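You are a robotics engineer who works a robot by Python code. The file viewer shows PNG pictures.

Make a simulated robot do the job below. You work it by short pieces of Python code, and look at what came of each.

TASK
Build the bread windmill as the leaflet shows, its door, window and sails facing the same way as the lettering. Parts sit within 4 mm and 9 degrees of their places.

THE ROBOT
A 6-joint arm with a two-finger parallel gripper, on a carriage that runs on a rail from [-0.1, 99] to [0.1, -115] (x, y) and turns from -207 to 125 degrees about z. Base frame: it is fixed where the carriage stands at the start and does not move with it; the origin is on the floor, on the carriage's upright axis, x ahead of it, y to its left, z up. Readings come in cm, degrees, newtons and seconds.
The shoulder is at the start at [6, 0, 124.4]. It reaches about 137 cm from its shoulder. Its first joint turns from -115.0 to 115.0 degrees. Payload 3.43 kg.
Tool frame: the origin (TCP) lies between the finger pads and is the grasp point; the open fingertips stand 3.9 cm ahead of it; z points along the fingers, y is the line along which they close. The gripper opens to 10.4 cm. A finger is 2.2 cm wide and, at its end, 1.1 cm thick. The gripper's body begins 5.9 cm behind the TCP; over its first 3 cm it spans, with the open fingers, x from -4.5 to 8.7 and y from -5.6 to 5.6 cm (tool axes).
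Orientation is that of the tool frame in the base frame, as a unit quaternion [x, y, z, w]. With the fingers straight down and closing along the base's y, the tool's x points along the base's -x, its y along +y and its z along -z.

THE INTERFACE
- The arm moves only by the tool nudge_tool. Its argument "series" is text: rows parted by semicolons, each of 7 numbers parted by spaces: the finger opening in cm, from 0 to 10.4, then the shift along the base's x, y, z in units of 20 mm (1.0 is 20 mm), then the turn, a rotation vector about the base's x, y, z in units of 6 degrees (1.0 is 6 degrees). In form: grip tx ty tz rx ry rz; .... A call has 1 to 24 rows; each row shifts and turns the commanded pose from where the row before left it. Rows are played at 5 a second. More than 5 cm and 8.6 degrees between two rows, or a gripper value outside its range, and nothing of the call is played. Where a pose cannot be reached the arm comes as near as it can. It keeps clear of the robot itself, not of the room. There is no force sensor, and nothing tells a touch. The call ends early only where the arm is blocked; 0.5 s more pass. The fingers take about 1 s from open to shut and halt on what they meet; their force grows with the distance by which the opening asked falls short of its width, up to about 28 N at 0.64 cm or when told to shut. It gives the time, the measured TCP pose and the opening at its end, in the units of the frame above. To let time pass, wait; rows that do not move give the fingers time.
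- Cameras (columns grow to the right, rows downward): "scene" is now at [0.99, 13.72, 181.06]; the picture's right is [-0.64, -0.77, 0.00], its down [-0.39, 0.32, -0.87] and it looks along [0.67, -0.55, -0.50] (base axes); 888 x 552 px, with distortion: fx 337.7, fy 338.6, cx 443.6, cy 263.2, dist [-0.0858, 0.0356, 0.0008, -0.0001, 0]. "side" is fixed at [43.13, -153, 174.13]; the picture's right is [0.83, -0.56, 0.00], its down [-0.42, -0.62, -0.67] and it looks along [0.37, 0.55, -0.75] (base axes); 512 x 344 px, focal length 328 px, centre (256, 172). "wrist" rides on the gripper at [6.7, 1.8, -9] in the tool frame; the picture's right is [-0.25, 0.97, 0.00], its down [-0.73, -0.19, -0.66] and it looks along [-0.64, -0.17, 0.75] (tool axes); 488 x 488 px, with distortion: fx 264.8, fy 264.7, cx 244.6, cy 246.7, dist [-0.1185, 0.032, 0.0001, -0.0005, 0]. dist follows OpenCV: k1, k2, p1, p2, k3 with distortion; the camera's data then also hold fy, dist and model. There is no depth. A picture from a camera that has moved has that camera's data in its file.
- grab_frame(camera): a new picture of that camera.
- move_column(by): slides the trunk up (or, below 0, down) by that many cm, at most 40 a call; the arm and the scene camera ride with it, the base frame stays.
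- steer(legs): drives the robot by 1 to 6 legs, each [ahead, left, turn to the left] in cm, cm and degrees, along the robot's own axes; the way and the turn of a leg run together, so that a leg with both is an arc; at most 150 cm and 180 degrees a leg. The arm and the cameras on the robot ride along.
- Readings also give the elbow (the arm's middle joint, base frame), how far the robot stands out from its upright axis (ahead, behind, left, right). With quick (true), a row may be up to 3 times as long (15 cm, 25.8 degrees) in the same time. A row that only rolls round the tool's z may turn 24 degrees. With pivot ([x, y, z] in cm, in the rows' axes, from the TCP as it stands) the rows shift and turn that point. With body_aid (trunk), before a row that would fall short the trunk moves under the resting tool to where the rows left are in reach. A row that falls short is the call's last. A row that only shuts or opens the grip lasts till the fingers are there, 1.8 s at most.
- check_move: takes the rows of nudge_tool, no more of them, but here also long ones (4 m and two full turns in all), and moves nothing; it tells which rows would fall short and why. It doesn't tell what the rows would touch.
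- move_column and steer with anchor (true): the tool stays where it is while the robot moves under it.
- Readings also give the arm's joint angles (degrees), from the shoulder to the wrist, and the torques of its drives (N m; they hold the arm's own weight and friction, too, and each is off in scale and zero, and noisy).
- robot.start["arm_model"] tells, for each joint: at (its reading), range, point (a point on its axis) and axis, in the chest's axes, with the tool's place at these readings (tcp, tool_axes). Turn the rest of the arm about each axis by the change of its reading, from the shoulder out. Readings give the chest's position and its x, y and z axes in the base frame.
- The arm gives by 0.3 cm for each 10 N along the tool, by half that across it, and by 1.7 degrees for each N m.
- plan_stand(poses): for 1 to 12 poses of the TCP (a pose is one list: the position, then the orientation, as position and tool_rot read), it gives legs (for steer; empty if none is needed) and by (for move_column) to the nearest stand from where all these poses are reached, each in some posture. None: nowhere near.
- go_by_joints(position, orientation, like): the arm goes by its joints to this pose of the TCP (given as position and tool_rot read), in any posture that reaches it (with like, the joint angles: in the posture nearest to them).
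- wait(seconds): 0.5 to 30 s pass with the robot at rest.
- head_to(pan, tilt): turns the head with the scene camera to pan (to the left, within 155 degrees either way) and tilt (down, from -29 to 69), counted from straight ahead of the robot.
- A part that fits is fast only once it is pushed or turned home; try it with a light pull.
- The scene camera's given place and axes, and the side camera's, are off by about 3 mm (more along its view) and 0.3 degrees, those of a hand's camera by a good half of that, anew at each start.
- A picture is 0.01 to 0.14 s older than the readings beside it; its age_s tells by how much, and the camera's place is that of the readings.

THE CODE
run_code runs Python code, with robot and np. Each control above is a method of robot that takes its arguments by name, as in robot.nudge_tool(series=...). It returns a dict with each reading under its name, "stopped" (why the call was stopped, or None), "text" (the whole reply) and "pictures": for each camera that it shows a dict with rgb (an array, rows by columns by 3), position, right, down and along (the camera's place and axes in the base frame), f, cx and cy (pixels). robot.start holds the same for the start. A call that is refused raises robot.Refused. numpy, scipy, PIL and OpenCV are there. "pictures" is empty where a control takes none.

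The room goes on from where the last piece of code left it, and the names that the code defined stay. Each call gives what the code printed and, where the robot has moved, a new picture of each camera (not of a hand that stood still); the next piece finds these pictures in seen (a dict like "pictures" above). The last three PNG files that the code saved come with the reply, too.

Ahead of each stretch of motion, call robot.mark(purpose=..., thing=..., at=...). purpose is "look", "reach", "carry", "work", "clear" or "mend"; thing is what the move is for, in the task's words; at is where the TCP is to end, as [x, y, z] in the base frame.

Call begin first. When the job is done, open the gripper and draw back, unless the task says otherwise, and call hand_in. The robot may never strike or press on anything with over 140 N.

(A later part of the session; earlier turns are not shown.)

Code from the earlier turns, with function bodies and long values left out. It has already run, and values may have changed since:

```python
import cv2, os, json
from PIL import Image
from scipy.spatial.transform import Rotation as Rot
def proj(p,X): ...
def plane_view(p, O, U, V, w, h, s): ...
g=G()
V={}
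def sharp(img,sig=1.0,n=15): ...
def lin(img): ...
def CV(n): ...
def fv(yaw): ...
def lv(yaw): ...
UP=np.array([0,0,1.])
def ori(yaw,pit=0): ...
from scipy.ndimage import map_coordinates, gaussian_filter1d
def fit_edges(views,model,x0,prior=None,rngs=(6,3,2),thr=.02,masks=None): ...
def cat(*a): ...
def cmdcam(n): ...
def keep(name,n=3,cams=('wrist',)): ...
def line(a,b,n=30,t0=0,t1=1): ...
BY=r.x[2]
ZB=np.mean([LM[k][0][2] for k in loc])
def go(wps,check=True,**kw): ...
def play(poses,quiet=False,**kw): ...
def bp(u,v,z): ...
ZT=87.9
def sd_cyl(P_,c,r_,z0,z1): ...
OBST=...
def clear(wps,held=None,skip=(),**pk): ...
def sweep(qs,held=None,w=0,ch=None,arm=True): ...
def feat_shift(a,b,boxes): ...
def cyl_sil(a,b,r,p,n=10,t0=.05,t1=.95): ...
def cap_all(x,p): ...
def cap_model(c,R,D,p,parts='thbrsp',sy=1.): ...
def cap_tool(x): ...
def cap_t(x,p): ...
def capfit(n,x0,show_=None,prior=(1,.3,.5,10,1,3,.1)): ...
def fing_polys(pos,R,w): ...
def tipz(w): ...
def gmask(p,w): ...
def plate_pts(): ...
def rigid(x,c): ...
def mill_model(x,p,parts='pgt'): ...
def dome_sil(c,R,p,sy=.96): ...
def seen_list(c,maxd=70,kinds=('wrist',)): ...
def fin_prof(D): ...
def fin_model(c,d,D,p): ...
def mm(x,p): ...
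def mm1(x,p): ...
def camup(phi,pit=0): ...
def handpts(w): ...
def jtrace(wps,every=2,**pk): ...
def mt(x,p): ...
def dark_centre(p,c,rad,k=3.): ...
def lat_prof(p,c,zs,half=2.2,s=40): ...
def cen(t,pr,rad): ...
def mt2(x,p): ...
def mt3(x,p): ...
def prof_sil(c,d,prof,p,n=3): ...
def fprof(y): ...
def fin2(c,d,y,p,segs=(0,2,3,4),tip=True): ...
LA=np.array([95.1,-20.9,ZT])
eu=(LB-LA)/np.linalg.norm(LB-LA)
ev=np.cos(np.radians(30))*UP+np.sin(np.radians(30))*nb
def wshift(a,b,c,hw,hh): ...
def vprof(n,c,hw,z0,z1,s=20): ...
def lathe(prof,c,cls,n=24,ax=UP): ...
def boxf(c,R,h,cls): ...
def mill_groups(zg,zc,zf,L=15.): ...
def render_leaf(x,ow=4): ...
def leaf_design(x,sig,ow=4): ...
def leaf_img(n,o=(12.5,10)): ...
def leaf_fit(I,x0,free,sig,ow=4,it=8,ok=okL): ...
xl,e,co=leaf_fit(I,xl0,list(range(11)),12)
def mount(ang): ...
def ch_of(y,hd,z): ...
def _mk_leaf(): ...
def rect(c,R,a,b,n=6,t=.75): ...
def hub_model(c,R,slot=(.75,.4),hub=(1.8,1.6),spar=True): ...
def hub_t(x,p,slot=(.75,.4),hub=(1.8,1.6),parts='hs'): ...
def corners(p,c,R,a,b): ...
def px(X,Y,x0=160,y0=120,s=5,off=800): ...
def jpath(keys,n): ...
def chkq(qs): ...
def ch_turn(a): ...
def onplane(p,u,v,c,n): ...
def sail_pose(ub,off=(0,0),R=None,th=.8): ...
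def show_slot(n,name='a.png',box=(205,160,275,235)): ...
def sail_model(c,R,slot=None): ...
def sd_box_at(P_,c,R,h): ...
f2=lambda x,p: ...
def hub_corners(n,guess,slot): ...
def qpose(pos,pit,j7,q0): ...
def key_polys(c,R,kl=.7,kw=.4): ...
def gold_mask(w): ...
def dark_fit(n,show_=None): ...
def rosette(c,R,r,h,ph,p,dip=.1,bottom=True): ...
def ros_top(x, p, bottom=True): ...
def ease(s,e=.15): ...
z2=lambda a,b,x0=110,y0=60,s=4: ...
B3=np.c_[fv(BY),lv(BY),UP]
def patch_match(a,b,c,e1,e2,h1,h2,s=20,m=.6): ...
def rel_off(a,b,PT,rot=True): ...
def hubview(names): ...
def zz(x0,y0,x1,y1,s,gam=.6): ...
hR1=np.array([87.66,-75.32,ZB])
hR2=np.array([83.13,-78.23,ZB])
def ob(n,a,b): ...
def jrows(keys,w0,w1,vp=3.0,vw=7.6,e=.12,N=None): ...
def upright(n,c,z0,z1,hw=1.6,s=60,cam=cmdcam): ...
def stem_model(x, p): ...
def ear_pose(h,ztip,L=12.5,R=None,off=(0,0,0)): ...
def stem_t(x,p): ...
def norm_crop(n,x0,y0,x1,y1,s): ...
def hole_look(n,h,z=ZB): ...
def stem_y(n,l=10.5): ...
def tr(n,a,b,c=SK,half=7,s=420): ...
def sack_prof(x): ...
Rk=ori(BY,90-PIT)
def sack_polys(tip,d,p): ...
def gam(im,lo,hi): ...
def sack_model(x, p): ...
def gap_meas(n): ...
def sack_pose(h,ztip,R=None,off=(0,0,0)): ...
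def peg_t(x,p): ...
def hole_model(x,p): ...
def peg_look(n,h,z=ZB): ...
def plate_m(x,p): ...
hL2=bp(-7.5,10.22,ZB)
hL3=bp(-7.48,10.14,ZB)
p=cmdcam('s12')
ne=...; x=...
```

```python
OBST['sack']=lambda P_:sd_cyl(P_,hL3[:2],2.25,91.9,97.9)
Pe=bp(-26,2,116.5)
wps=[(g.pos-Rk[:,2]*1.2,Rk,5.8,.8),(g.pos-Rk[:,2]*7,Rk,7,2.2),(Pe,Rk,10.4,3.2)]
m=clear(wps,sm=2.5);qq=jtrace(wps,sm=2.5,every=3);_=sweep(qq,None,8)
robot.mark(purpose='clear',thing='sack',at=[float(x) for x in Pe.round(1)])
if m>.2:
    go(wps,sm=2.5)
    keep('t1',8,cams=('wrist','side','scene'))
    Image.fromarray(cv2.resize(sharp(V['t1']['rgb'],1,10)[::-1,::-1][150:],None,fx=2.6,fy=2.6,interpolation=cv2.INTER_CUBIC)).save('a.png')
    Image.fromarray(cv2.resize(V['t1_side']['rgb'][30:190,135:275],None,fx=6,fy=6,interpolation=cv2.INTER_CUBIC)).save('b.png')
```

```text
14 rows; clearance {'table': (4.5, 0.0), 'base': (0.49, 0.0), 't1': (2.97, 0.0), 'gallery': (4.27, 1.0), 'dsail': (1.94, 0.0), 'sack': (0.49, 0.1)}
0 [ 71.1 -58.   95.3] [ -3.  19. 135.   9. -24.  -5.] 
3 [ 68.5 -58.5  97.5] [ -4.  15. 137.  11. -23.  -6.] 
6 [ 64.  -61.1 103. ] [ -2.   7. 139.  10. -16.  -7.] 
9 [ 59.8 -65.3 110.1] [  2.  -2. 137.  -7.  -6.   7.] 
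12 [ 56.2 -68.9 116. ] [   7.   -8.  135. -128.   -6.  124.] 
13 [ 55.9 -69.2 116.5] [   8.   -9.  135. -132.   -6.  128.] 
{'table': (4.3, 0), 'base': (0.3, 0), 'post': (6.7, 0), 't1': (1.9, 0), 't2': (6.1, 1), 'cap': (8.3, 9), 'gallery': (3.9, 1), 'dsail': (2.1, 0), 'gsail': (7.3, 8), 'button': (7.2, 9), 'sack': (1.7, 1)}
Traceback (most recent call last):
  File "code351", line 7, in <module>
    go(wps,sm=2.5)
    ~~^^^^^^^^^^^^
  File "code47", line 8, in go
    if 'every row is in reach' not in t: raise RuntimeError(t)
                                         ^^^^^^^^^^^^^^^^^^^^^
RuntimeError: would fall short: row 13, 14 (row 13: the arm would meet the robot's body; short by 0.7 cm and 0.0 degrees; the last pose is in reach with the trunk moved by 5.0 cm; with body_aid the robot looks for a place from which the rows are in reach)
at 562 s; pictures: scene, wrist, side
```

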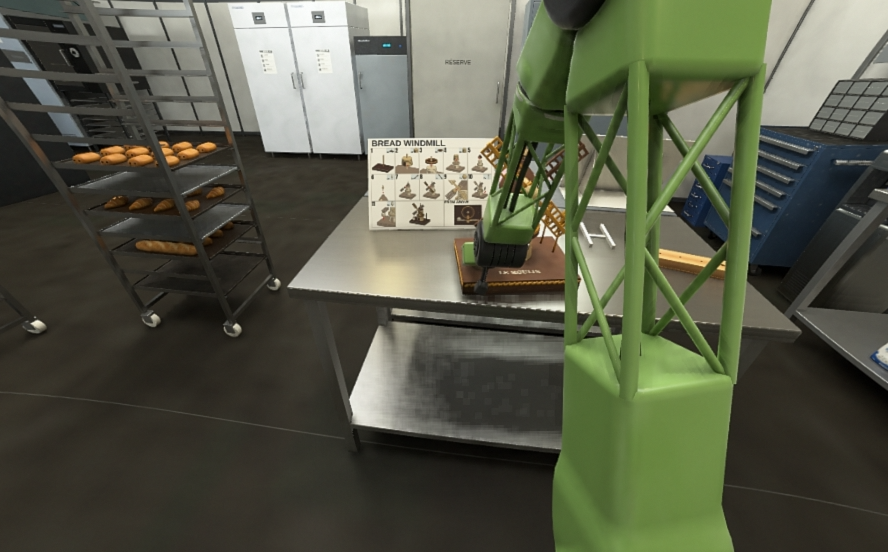

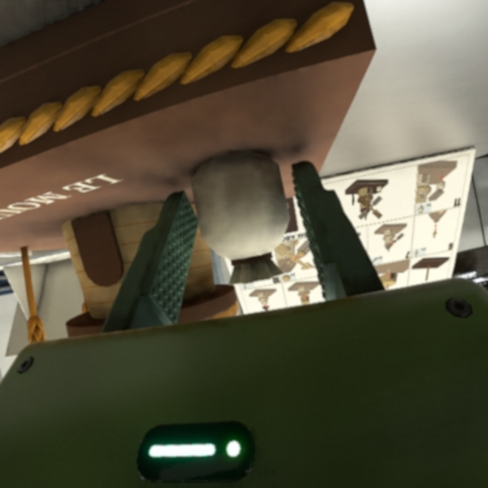

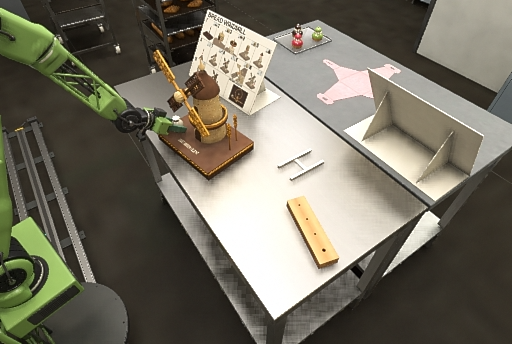

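```python
Pe=bp(-24,4,111.5);Rend=ori(BY,56)
wps=[(g.pos-Rk[:,2]*1.2,Rk,5.8,.8),(g.pos-Rk[:,2]*7,Rk,7,2.2),(Pe,Rend,10.4,3.0)]
m=clear(wps,sm=2.5);qq=jtrace(wps,sm=2.5,every=3);_=sweep(qq,None,8)
robot.mark(purpose='clear',thing='sack',at=[float(x) for x in Pe.round(1)])
if m>.2:
    go(wps,sm=2.5)
    keep('t1',8,cams=('wrist','side','scene'))
    Image.fromarray(cv2.resize(sharp(V['t1']['rgb'],1,10)[::-1,::-1][150:],None,fx=2.6,fy=2.6,interpolation=cv2.INTER_CUBIC)).save('a.png')
    Image.fromarray(cv2.resize(V['t1_side']['rgb'][30:190,135:275],None,fx=6,fy=6,interpolation=cv2.INTER_CUBIC)).save('b.png')
```

```text
13 rows; clearance {'table': (4.5, 0.0), 'base': (0.49, 0.0), 't1': (2.97, 0.0), 'gallery': (4.29, 1.0), 'dsail': (1.94, 0.0), 'sack': (0.49, 0.1)}
0 [ 71.1 -58.   95.3] [ -3.  19. 135.   9. -24.  -5.] 
3 [ 68.7 -58.5  97.4] [ -4.  16. 137.  10. -23.  -6.] 
6 [ 64.2 -60.7 102.2] [ -3.   9. 139.  10. -19.  -7.] 
9 [ 59.9 -64.7 108.2] [  2.   0. 141.   0. -15.  -0.] 
12 [ 57.5 -66.9 111.5] [  4.  -4. 141. -11. -13.   9.] 
{'table': (4.3, 0), 'base': (0.3, 0), 'post': (6.7, 0), 't1': (1.9, 0), 't2': (6.1, 1), 'cap': (9.0, 9), 'gallery': (3.9, 1), 'dsail': (2.1, 0), 'gsail': (7.6, 8), 'button': (7.9, 9), 'sack': (1.7, 1)}
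t 565.5 pos [57.41, -67.16, 111.56] err [-0.12 -0.3   0.06] rot err [-0.18  0.02  0.23] grip 10.21 J [4.9, -4.4, 0.0, 140.8, -14.0, -12.6, 11.5] stopped None
t1 pic-cmd [ 0.07 -0.28 -0.  ] [-0.14  0.12  0.29]
at 565 s; pictures: scene, wrist, side, a.png, b.png
```

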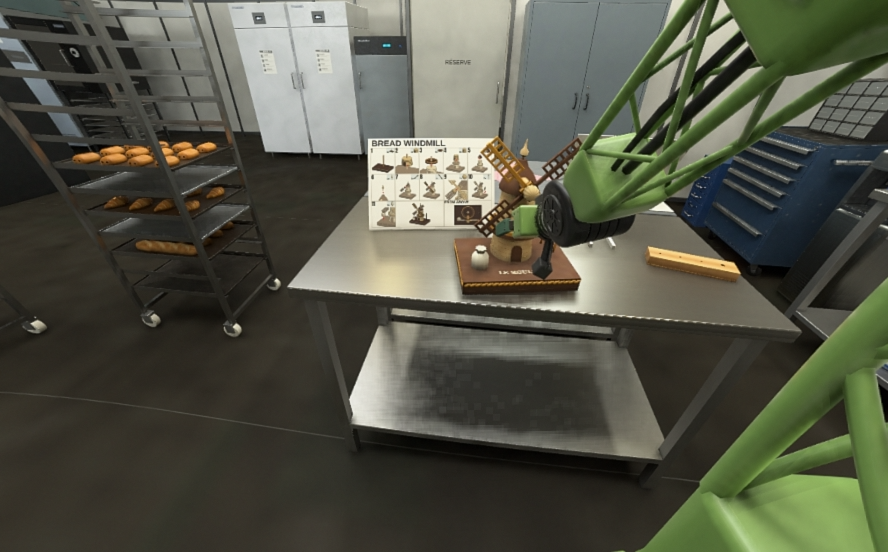

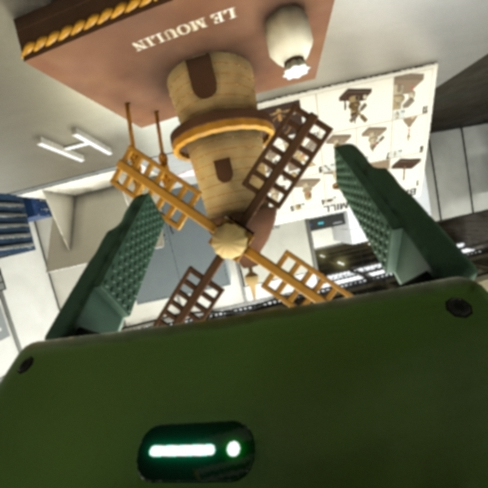

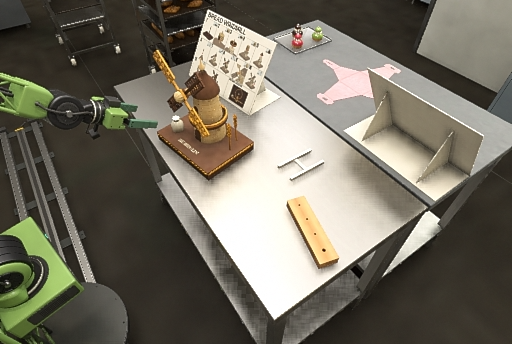

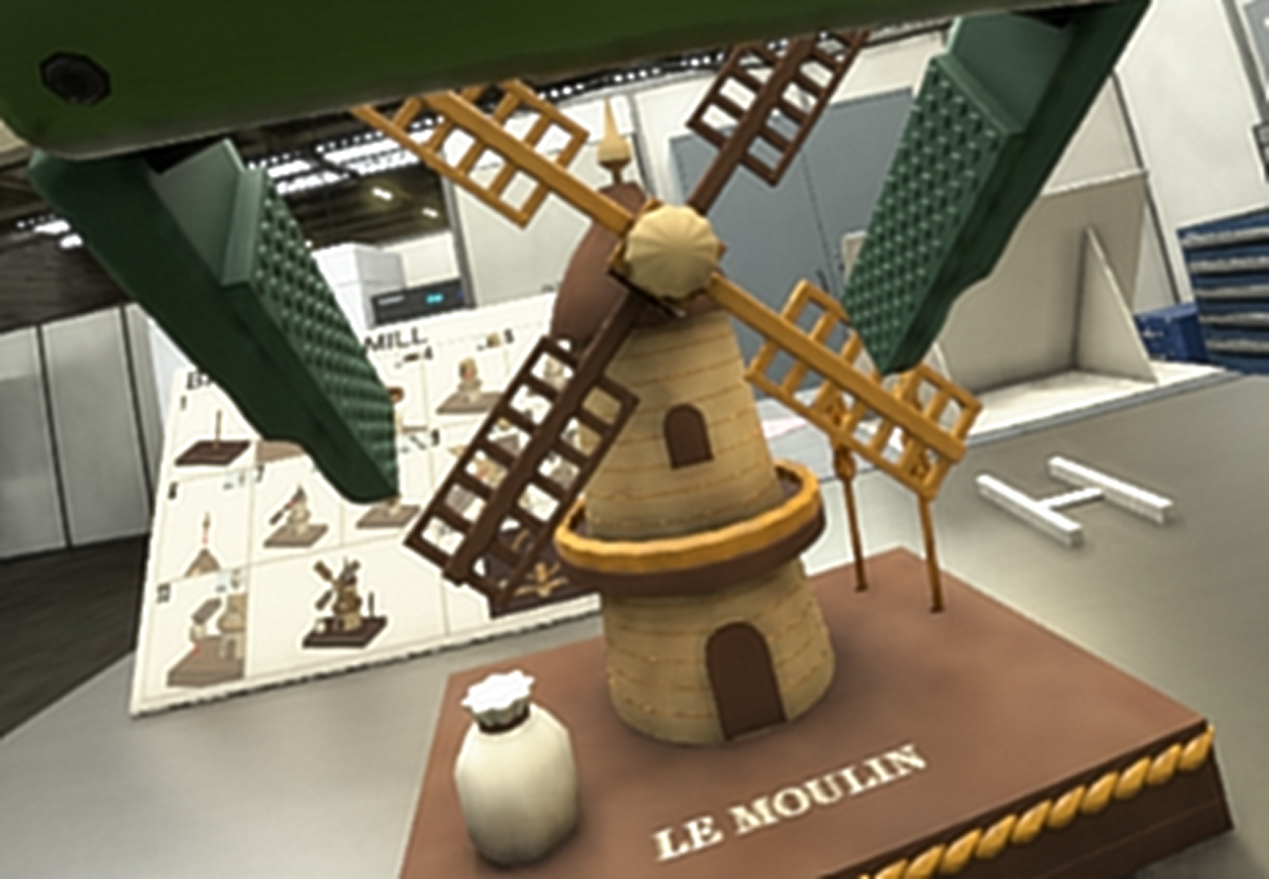

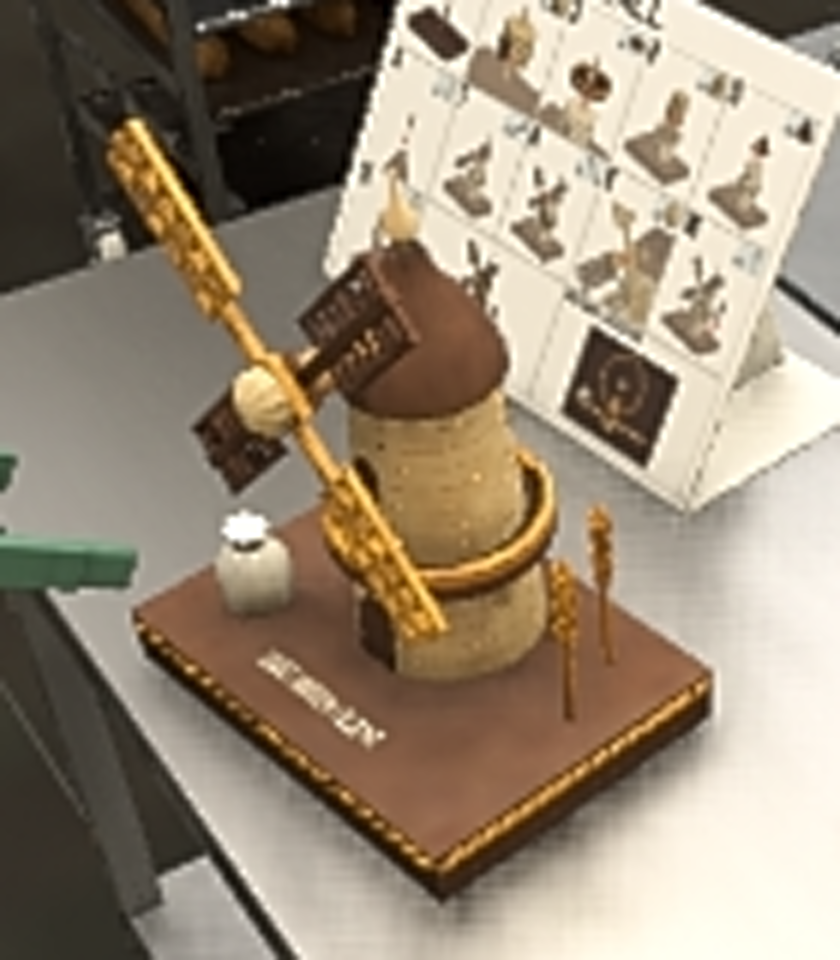

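```python
p=cmdcam('t1')
def plate_m2(x,p):
    o=B3@x[:3];Rr=Rot.from_rotvec(B3@np.radians(x[3:6])).as_matrix();c=bp(0,0,100);u0=x[6];u1=7.5;v1=15;v0=-15
    L=cat(line(bp(u0,0,ZB),bp(u0,-14.5,ZB),30),line(bp(-11,v1,ZB),bp(u1-.5,v1,ZB),30),line(bp(u0+.5,v0,ZB),bp(u1-.5,v0,ZB),30),line(bp(u1,v1-.5,ZB),bp(u1,7,ZB),12),line(bp(u1,-9,ZB),bp(u1,v0+.5,ZB),10))
    return (L[0]-c)@Rr.T+c+o,L[1]@Rr.T
x,sd,ne,md=fit_edges([p],plate_m2,[0,0,0,0,0,0,-14.1],prior=[.3,.3,.3,.2,.2,.2,.2],rngs=(3,2,1.5),masks=[gmask(None,10.2)]);print(x.round(2),sd.round(2),ne,round(md,2))
dO=B3@x[:3]
def front(u,v0,v1,z0,z1,s):
    im=plane_view(p,bp(u,v1,z1)+dO,-lv(BY),-UP,v1-v0,z1-z0,s).copy()
    for v in range(int(np.ceil(v0)),int(v1)+1):
        c=int((v1-v)*s);cv2.line(im,(c,0),(c,im.shape[0] if v==0 else 8),(0,120,255),1)
    for z in range(int(np.ceil(z0)),int(z1)+1):
        r=int((z1-z)*s);cv2.line(im,(0,r),(8,r),(0,120,255),1);cv2.putText(im,str(z),(10,r+4),0,.35,(0,0,255),1)
    return im
a=front(-5.1,-4,4,91,100,60);b=front(-4.6,-4,4,100,109,60)
c=front(-9.0,-14,14,99,122,33)
for s_ in(1,-1): cv2.line(c,(int((14-s_*13)*33),int((122-113+13)*33)),(int((14+s_*9)*33),int((122-113-9)*33)),(255,0,0),1)
Image.fromarray(np.vstack([np.hstack([a,b])[:,:c.shape[1]],c])).save('a.png')
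L_=lin(p['rgb']).mean(2)
for nm,u,zs in(('door',-5.1,(92.8,93.6,94.4,95.2)),('window',-4.6,(103.6,104.2,104.8))):
    for z in zs:
        vs=np.arange(-3,3,.02);pr=np.log(map_coordinates(L_,proj(p,np.array([bp(u,v,z)+dO for v in vs])).T[::-1],order=1)+.005);gd=gaussian_filter1d(pr,3,order=1)
        a_,b_=vs[np.argmin(gd)],vs[np.argmax(gd)];print(nm,z,round(a_,2),round(b_,2),'yaw %.1f'%np.degrees(np.arcsin((a_+b_)/2/-u)))
```

```text
[  0.66   0.2   -0.06   0.09  -0.09  -0.22 -14.5 ] [0.07 0.02 0.01 0.06 0.09 0.08 0.07] 103 0.04
door 92.8 -1.64 1.28 yaw -2.0
door 93.6 -1.62 1.3 yaw -1.8
door 94.4 -1.6 1.36 yaw -1.3
door 95.2 -1.5 1.28 yaw -1.2
window 103.6 -1.1 0.9 yaw -1.2
window 104.2 -1.04 0.84 yaw -1.2
window 104.8 -1.04 0.88 yaw -1.0
at 565 s; pictures: a.png
```

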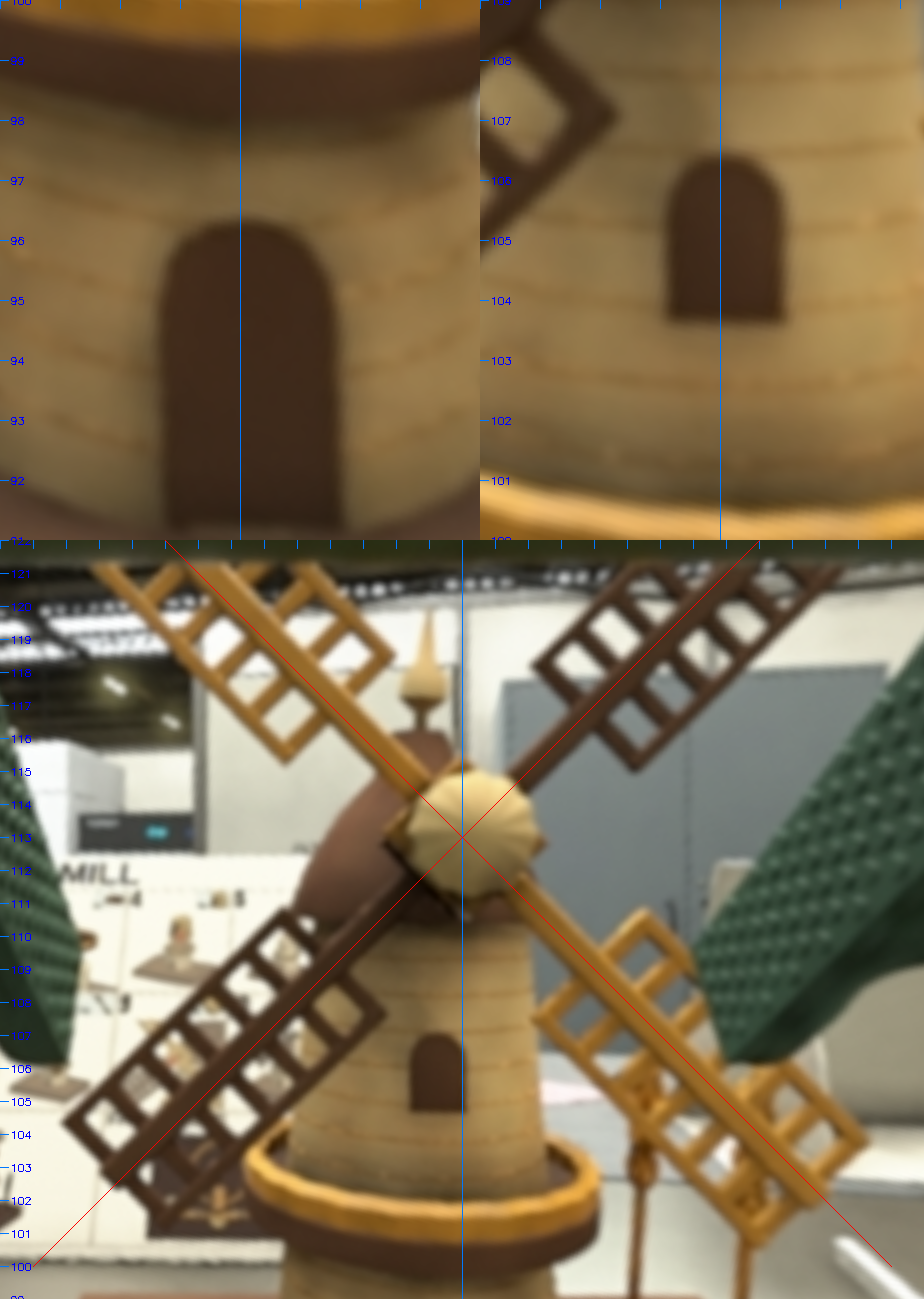

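```python
def ear_fit(h,views,masks=None):
    def m(x,p):
        a=np.array([x[0],x[1],ZB]);d=np.array([x[2],x[3],1.]);return cyl_sil(a+d*.8,a+d*5.8,x[4],p,n=12,t0=0,t1=1)
    return fit_edges(views,m,[h[0],h[1],0,0,.28],prior=[.3,.3,.06,.06,.02],rngs=(3,2,2),masks=masks)
ims=[]
for h in(hR1,hR2):
    for n in('r8' ,'s9','t1','t1_side','s1_scene'):
        try: ims.append(upright(n,h,91,106,hw=1.6,s=40,cam=CV))
        except Exception as e: print(n,e)
Image.fromarray(np.hstack(ims)).save('a.png')
ims=[upright(n,bp(-7.5,10,ZB),90.5,99.5,hw=3.2,s=50,cam=CV) for n in('s14','t1','t1_side','t1_scene')]
Image.fromarray(np.hstack(ims)).save('b.png')
for nm,h in(('ear1',hR1),('ear2',hR2)):
    for n in('r8','s9','s10','t1'):
        p=CV(n);d=(h-np.array(p['position']))*[1,1,0];d/=np.linalg.norm(d);l=np.array([-d[1],d[0],0])
        def m(x,p):
            a=h+l*x[0];dd=UP+l*x[1];return cyl_sil(a+dd*.8,a+dd*5.8,x[2],p,n=12,t0=0,t1=1)
        try:
            x,sd,ne,md=fit_edges([p],m,[0,0,.28],prior=[.4,.08,.05],rngs=(4,2,2));print(nm,n,'view az %.0f'%np.degrees(np.arctan2(d[1],d[0])),'off %.2f lean(left) %.1f'%(x[0],np.degrees(x[1])),ne,round(md,2))
        except Exception as e: print(nm,n,'fail')
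```

```text
s1_scene 's1_scene'
s1_scene 's1_scene'
ear1 r8 view az 72 off 0.12 lean(left) 1.4 24 0.1
ear1 s9 view az -23 off -0.06 lean(left) -4.1 24 0.07
ear1 s10 view az -31 off -0.13 lean(left) 9.5 6 0.16
ear1 t1 view az -11 off 0.24 lean(left) -3.6 24 0.05
ear2 r8 view az 90 off 0.07 lean(left) 0.7 21 0.11
ear2 s9 view az -30 off -0.04 lean(left) -3.6 24 0.08
ear2 s10 view az -40 off -0.06 lean(left) -3.2 24 0.06
ear2 t1 view az -16 off -0.07 lean(left) -3.2 24 0.05
at 565 s; pictures: a.png, b.png
```

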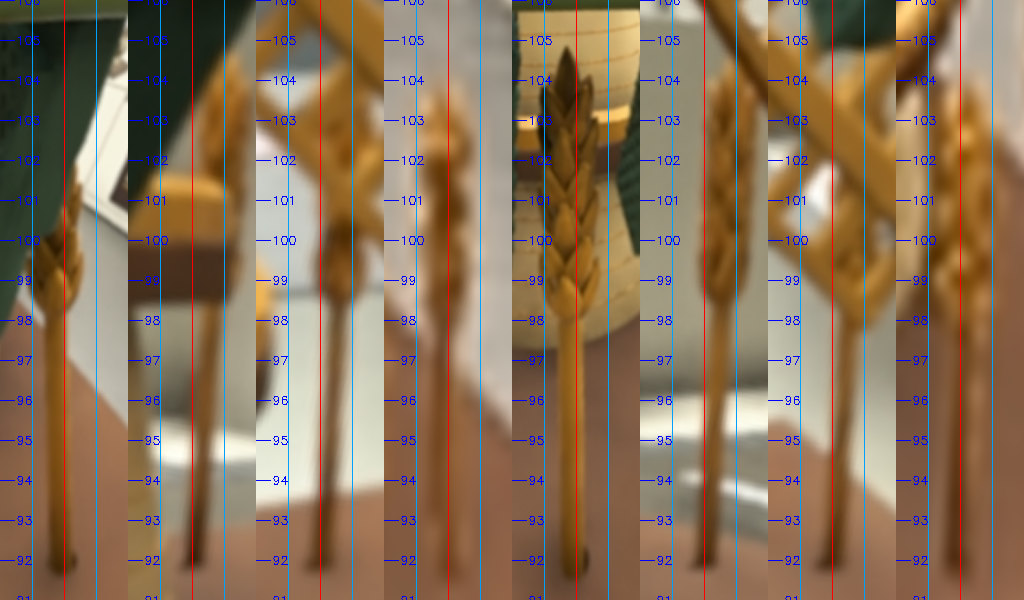

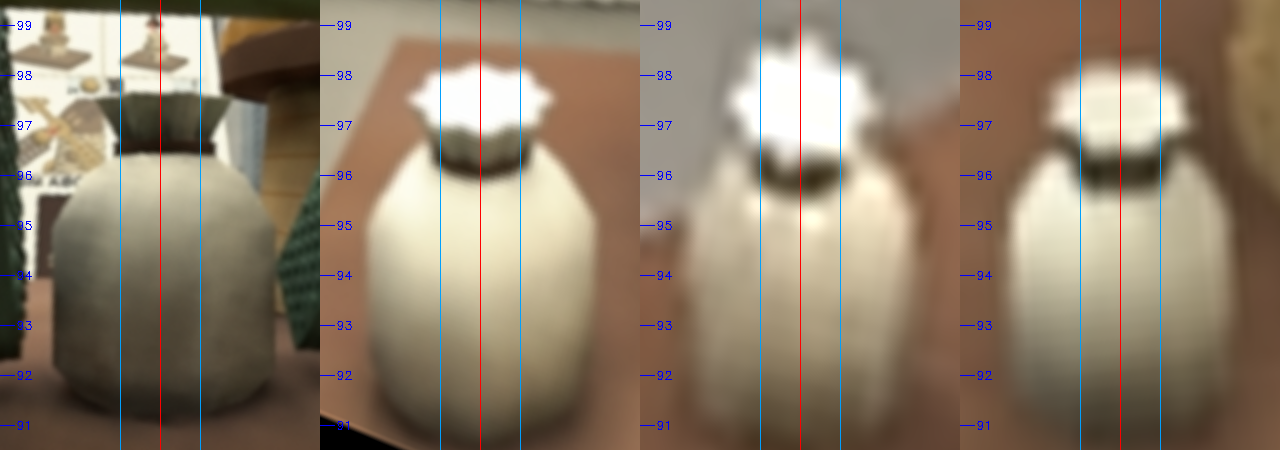

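```python
A_=np.array([101.66,-62.35,ZT]);B_=np.array([95.1,-20.9,ZT]);eU=(A_-B_)/np.linalg.norm(A_-B_)
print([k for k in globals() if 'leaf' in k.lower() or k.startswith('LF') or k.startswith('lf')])
cL=np.array([103.,-41,100]);print(seen_list(cL,50))
for k in('xl0','xl'): print(k,np.round(globals()[k],3).tolist())
```

```text
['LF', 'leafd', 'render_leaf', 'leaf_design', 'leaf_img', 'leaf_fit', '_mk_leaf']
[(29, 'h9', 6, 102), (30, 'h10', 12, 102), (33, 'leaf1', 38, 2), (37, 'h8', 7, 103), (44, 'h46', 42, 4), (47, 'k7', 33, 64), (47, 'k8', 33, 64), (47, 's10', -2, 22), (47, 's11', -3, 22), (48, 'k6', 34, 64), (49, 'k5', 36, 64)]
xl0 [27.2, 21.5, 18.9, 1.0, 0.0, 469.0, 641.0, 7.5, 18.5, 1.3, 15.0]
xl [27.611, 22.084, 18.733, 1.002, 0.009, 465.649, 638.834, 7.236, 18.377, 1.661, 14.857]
at 565 s; pictures: none, as the robot has not moved
```

```python
print(LA,eu,ev)
S_=30
def flat_leaf(n,o=(0,0)):
    return plane_view(CV(n),LA+ev*30,eu,-ev,42,30,S_)
ref=flat_leaf('leaf1');Image.fromarray(ref).save('a.png')
names=['s9','s10','s11','s12','s13','s14','t1','h46','k5','k6','k7','k8','q5','q6','q7','q8','q9','q10','q11','p2','p3','p9']
th=[cv2.resize(flat_leaf(n),(315,225),interpolation=cv2.INTER_AREA) for n in names[:20]]
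Image.fromarray(np.vstack([np.hstack(th[i:i+4]) for i in range(0,20,4)])).save('b.png')
```

```text
[ 95.1 -20.9  87.9] [ 0.16 -0.99  0.  ] [0.49 0.08 0.87]
at 565 s; pictures: a.png, b.png
```

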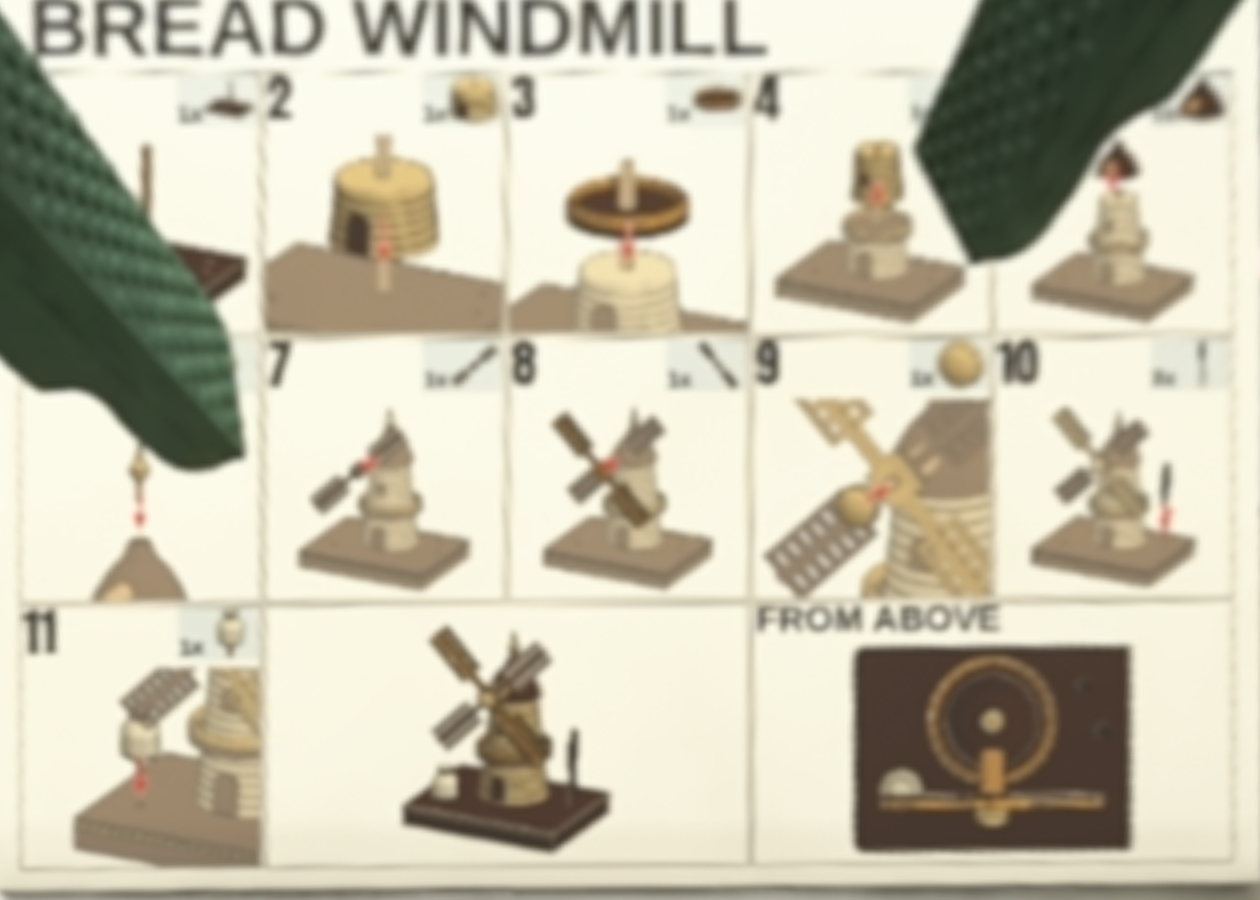

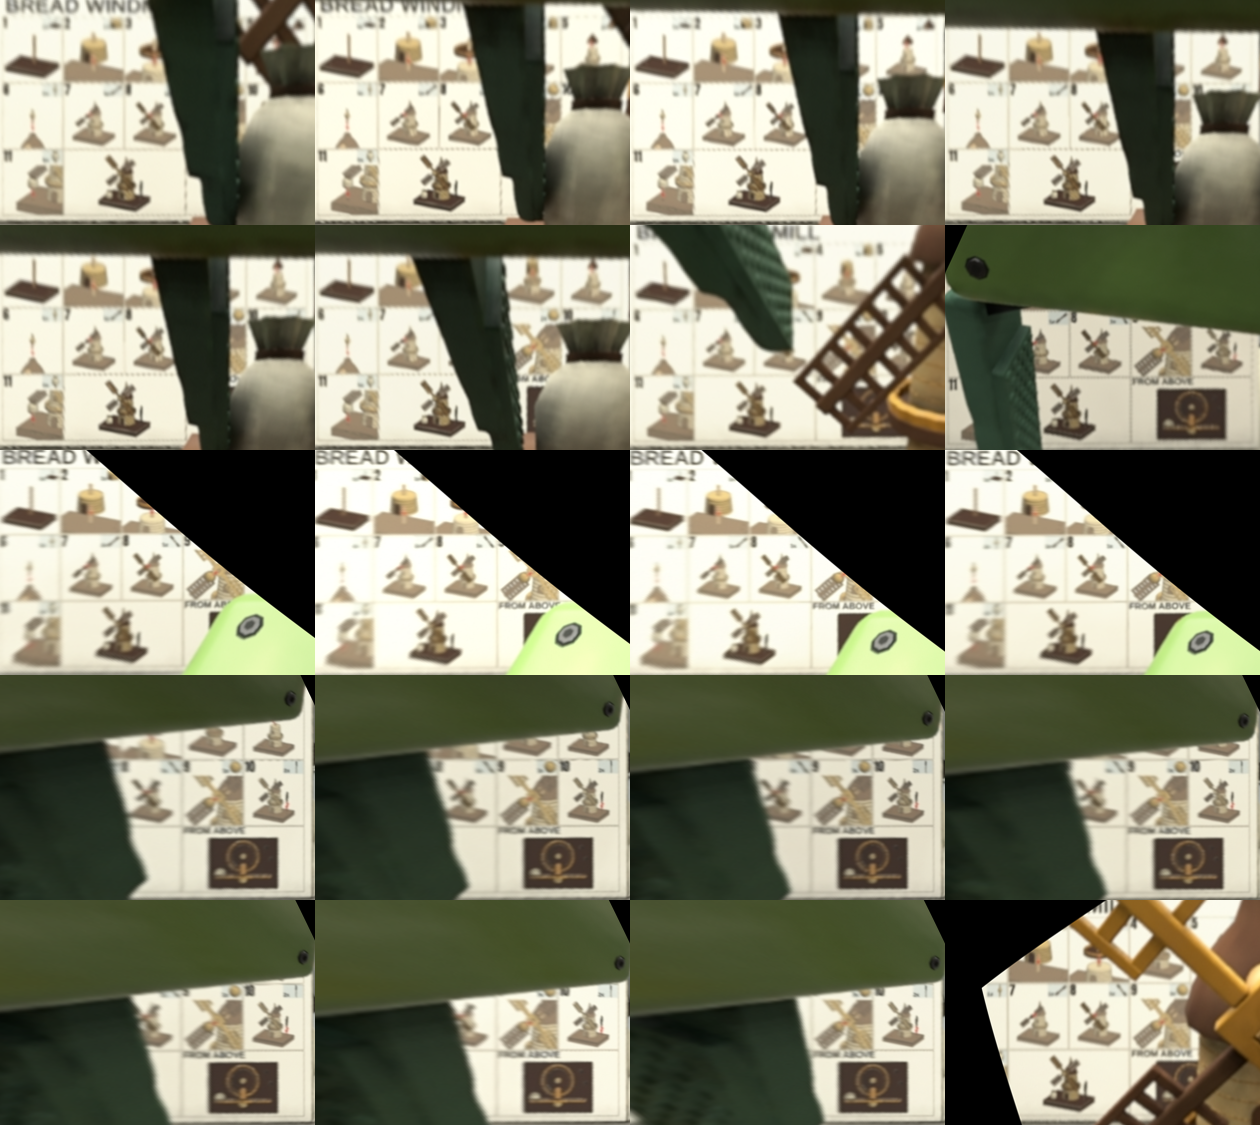

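```python
az,el,s,asp,shr,ox,oy=xl[:7];az,el=np.radians([az,el])
look=np.array([np.cos(az)*np.cos(el),np.sin(az)*np.cos(el),-np.sin(el)]);r=np.array([np.sin(az),-np.cos(az),0]);dn=np.cross(look,r)
M=np.array([r*s+dn*shr*s,dn*s*asp])
im=plane_view(CV('leaf1'),LA+eu*12.5+ev*10,eu,-ev,9,9,100).copy();im=sharp(im,1.0,10) if False else im
def mk(Q,col):
    u,v=(np.array(Q)@M.T+[ox,oy]);cv2.line(im,(int(u-22),int(v)),(int(u-8),int(v)),col,1);cv2.line(im,(int(u+8),int(v)),(int(u+22),int(v)),col,1)
for Q in([4,-10,0],[-1,-12,0],[-7.5,10,0],[0,0,30.7]): mk(Q,(0,160,255))
for Q in([4,-10,12.9],[-1,-12,12.9],[-7.5,10,5.75],[-1,-12,6.3]): mk(Q,(255,0,0))
Image.fromarray(im).save('a.png')
s0=robot.start['pictures']['side']['rgb'];s1=V['t1_side']['rgb']
Image.fromarray(cv2.resize(np.vstack([s0,s1]),None,fx=2,fy=2,interpolation=cv2.INTER_CUBIC)).save('b.png')
V['st_side']=dict(rgb=s0)
print('leaflet, rack, holder shift px',feat_shift('st_side','t1_side',[(225,18,275,55),(300,235,340,268),(370,70,480,150),(285,22,335,55)]))
print('mill since the button',feat_shift('p9_side','t1_side',[(195,62,222,98),(152,42,172,72),(196,112,228,140)]))
```

```text
leaflet, rack, holder shift px [array([-0.37, -0.05]), array([-0.26, -0.23]), array([0.21, 0.05]), array([-0.02,  0.07])]
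mill since the button [array([-0.06, -0.01]), array([-0.02, -0.1 ]), array([ 0.01, -0.06])]
at 565 s; pictures: a.png, b.png
```

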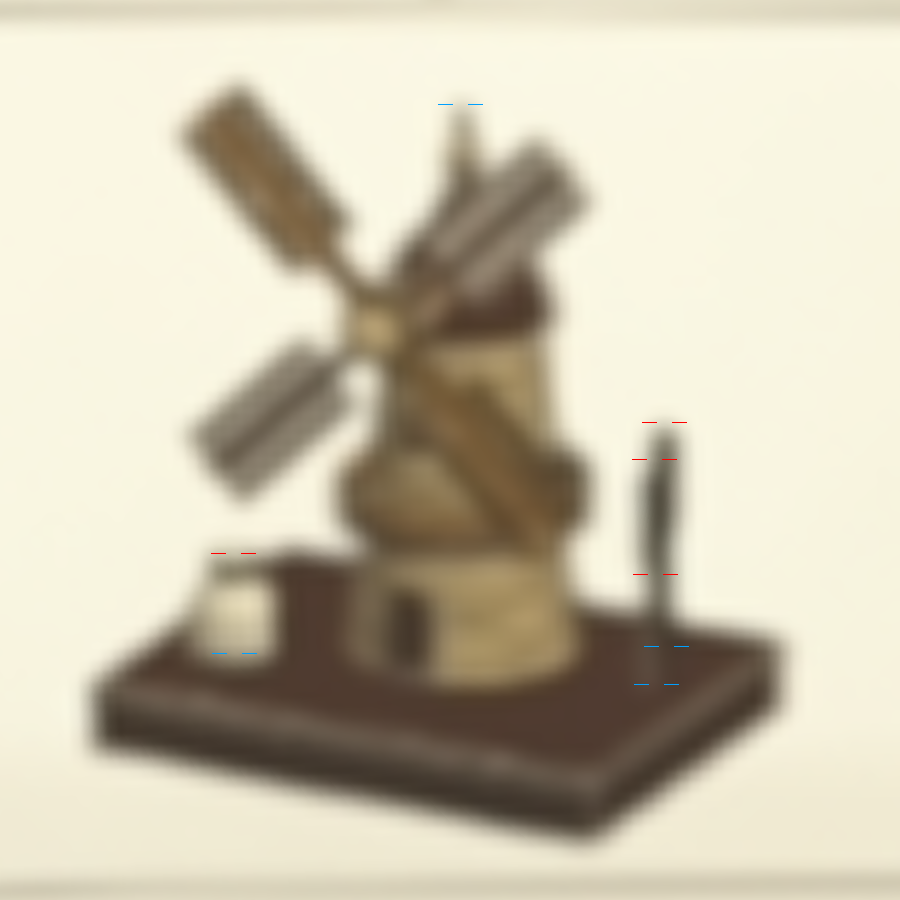

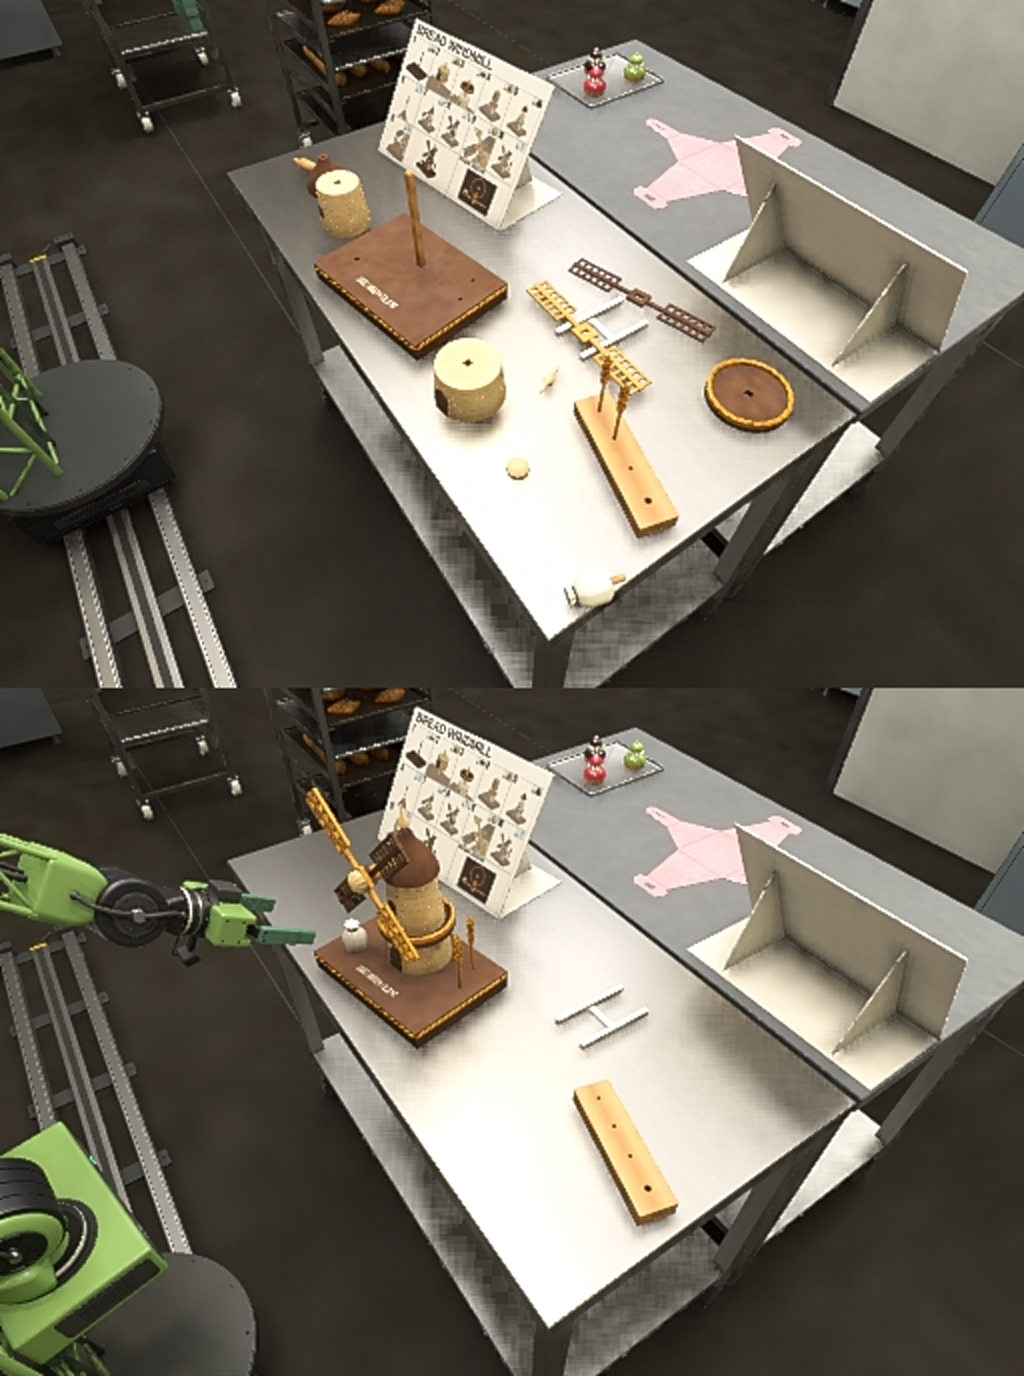

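Request:
hand_in()

```text
Handed in.
```

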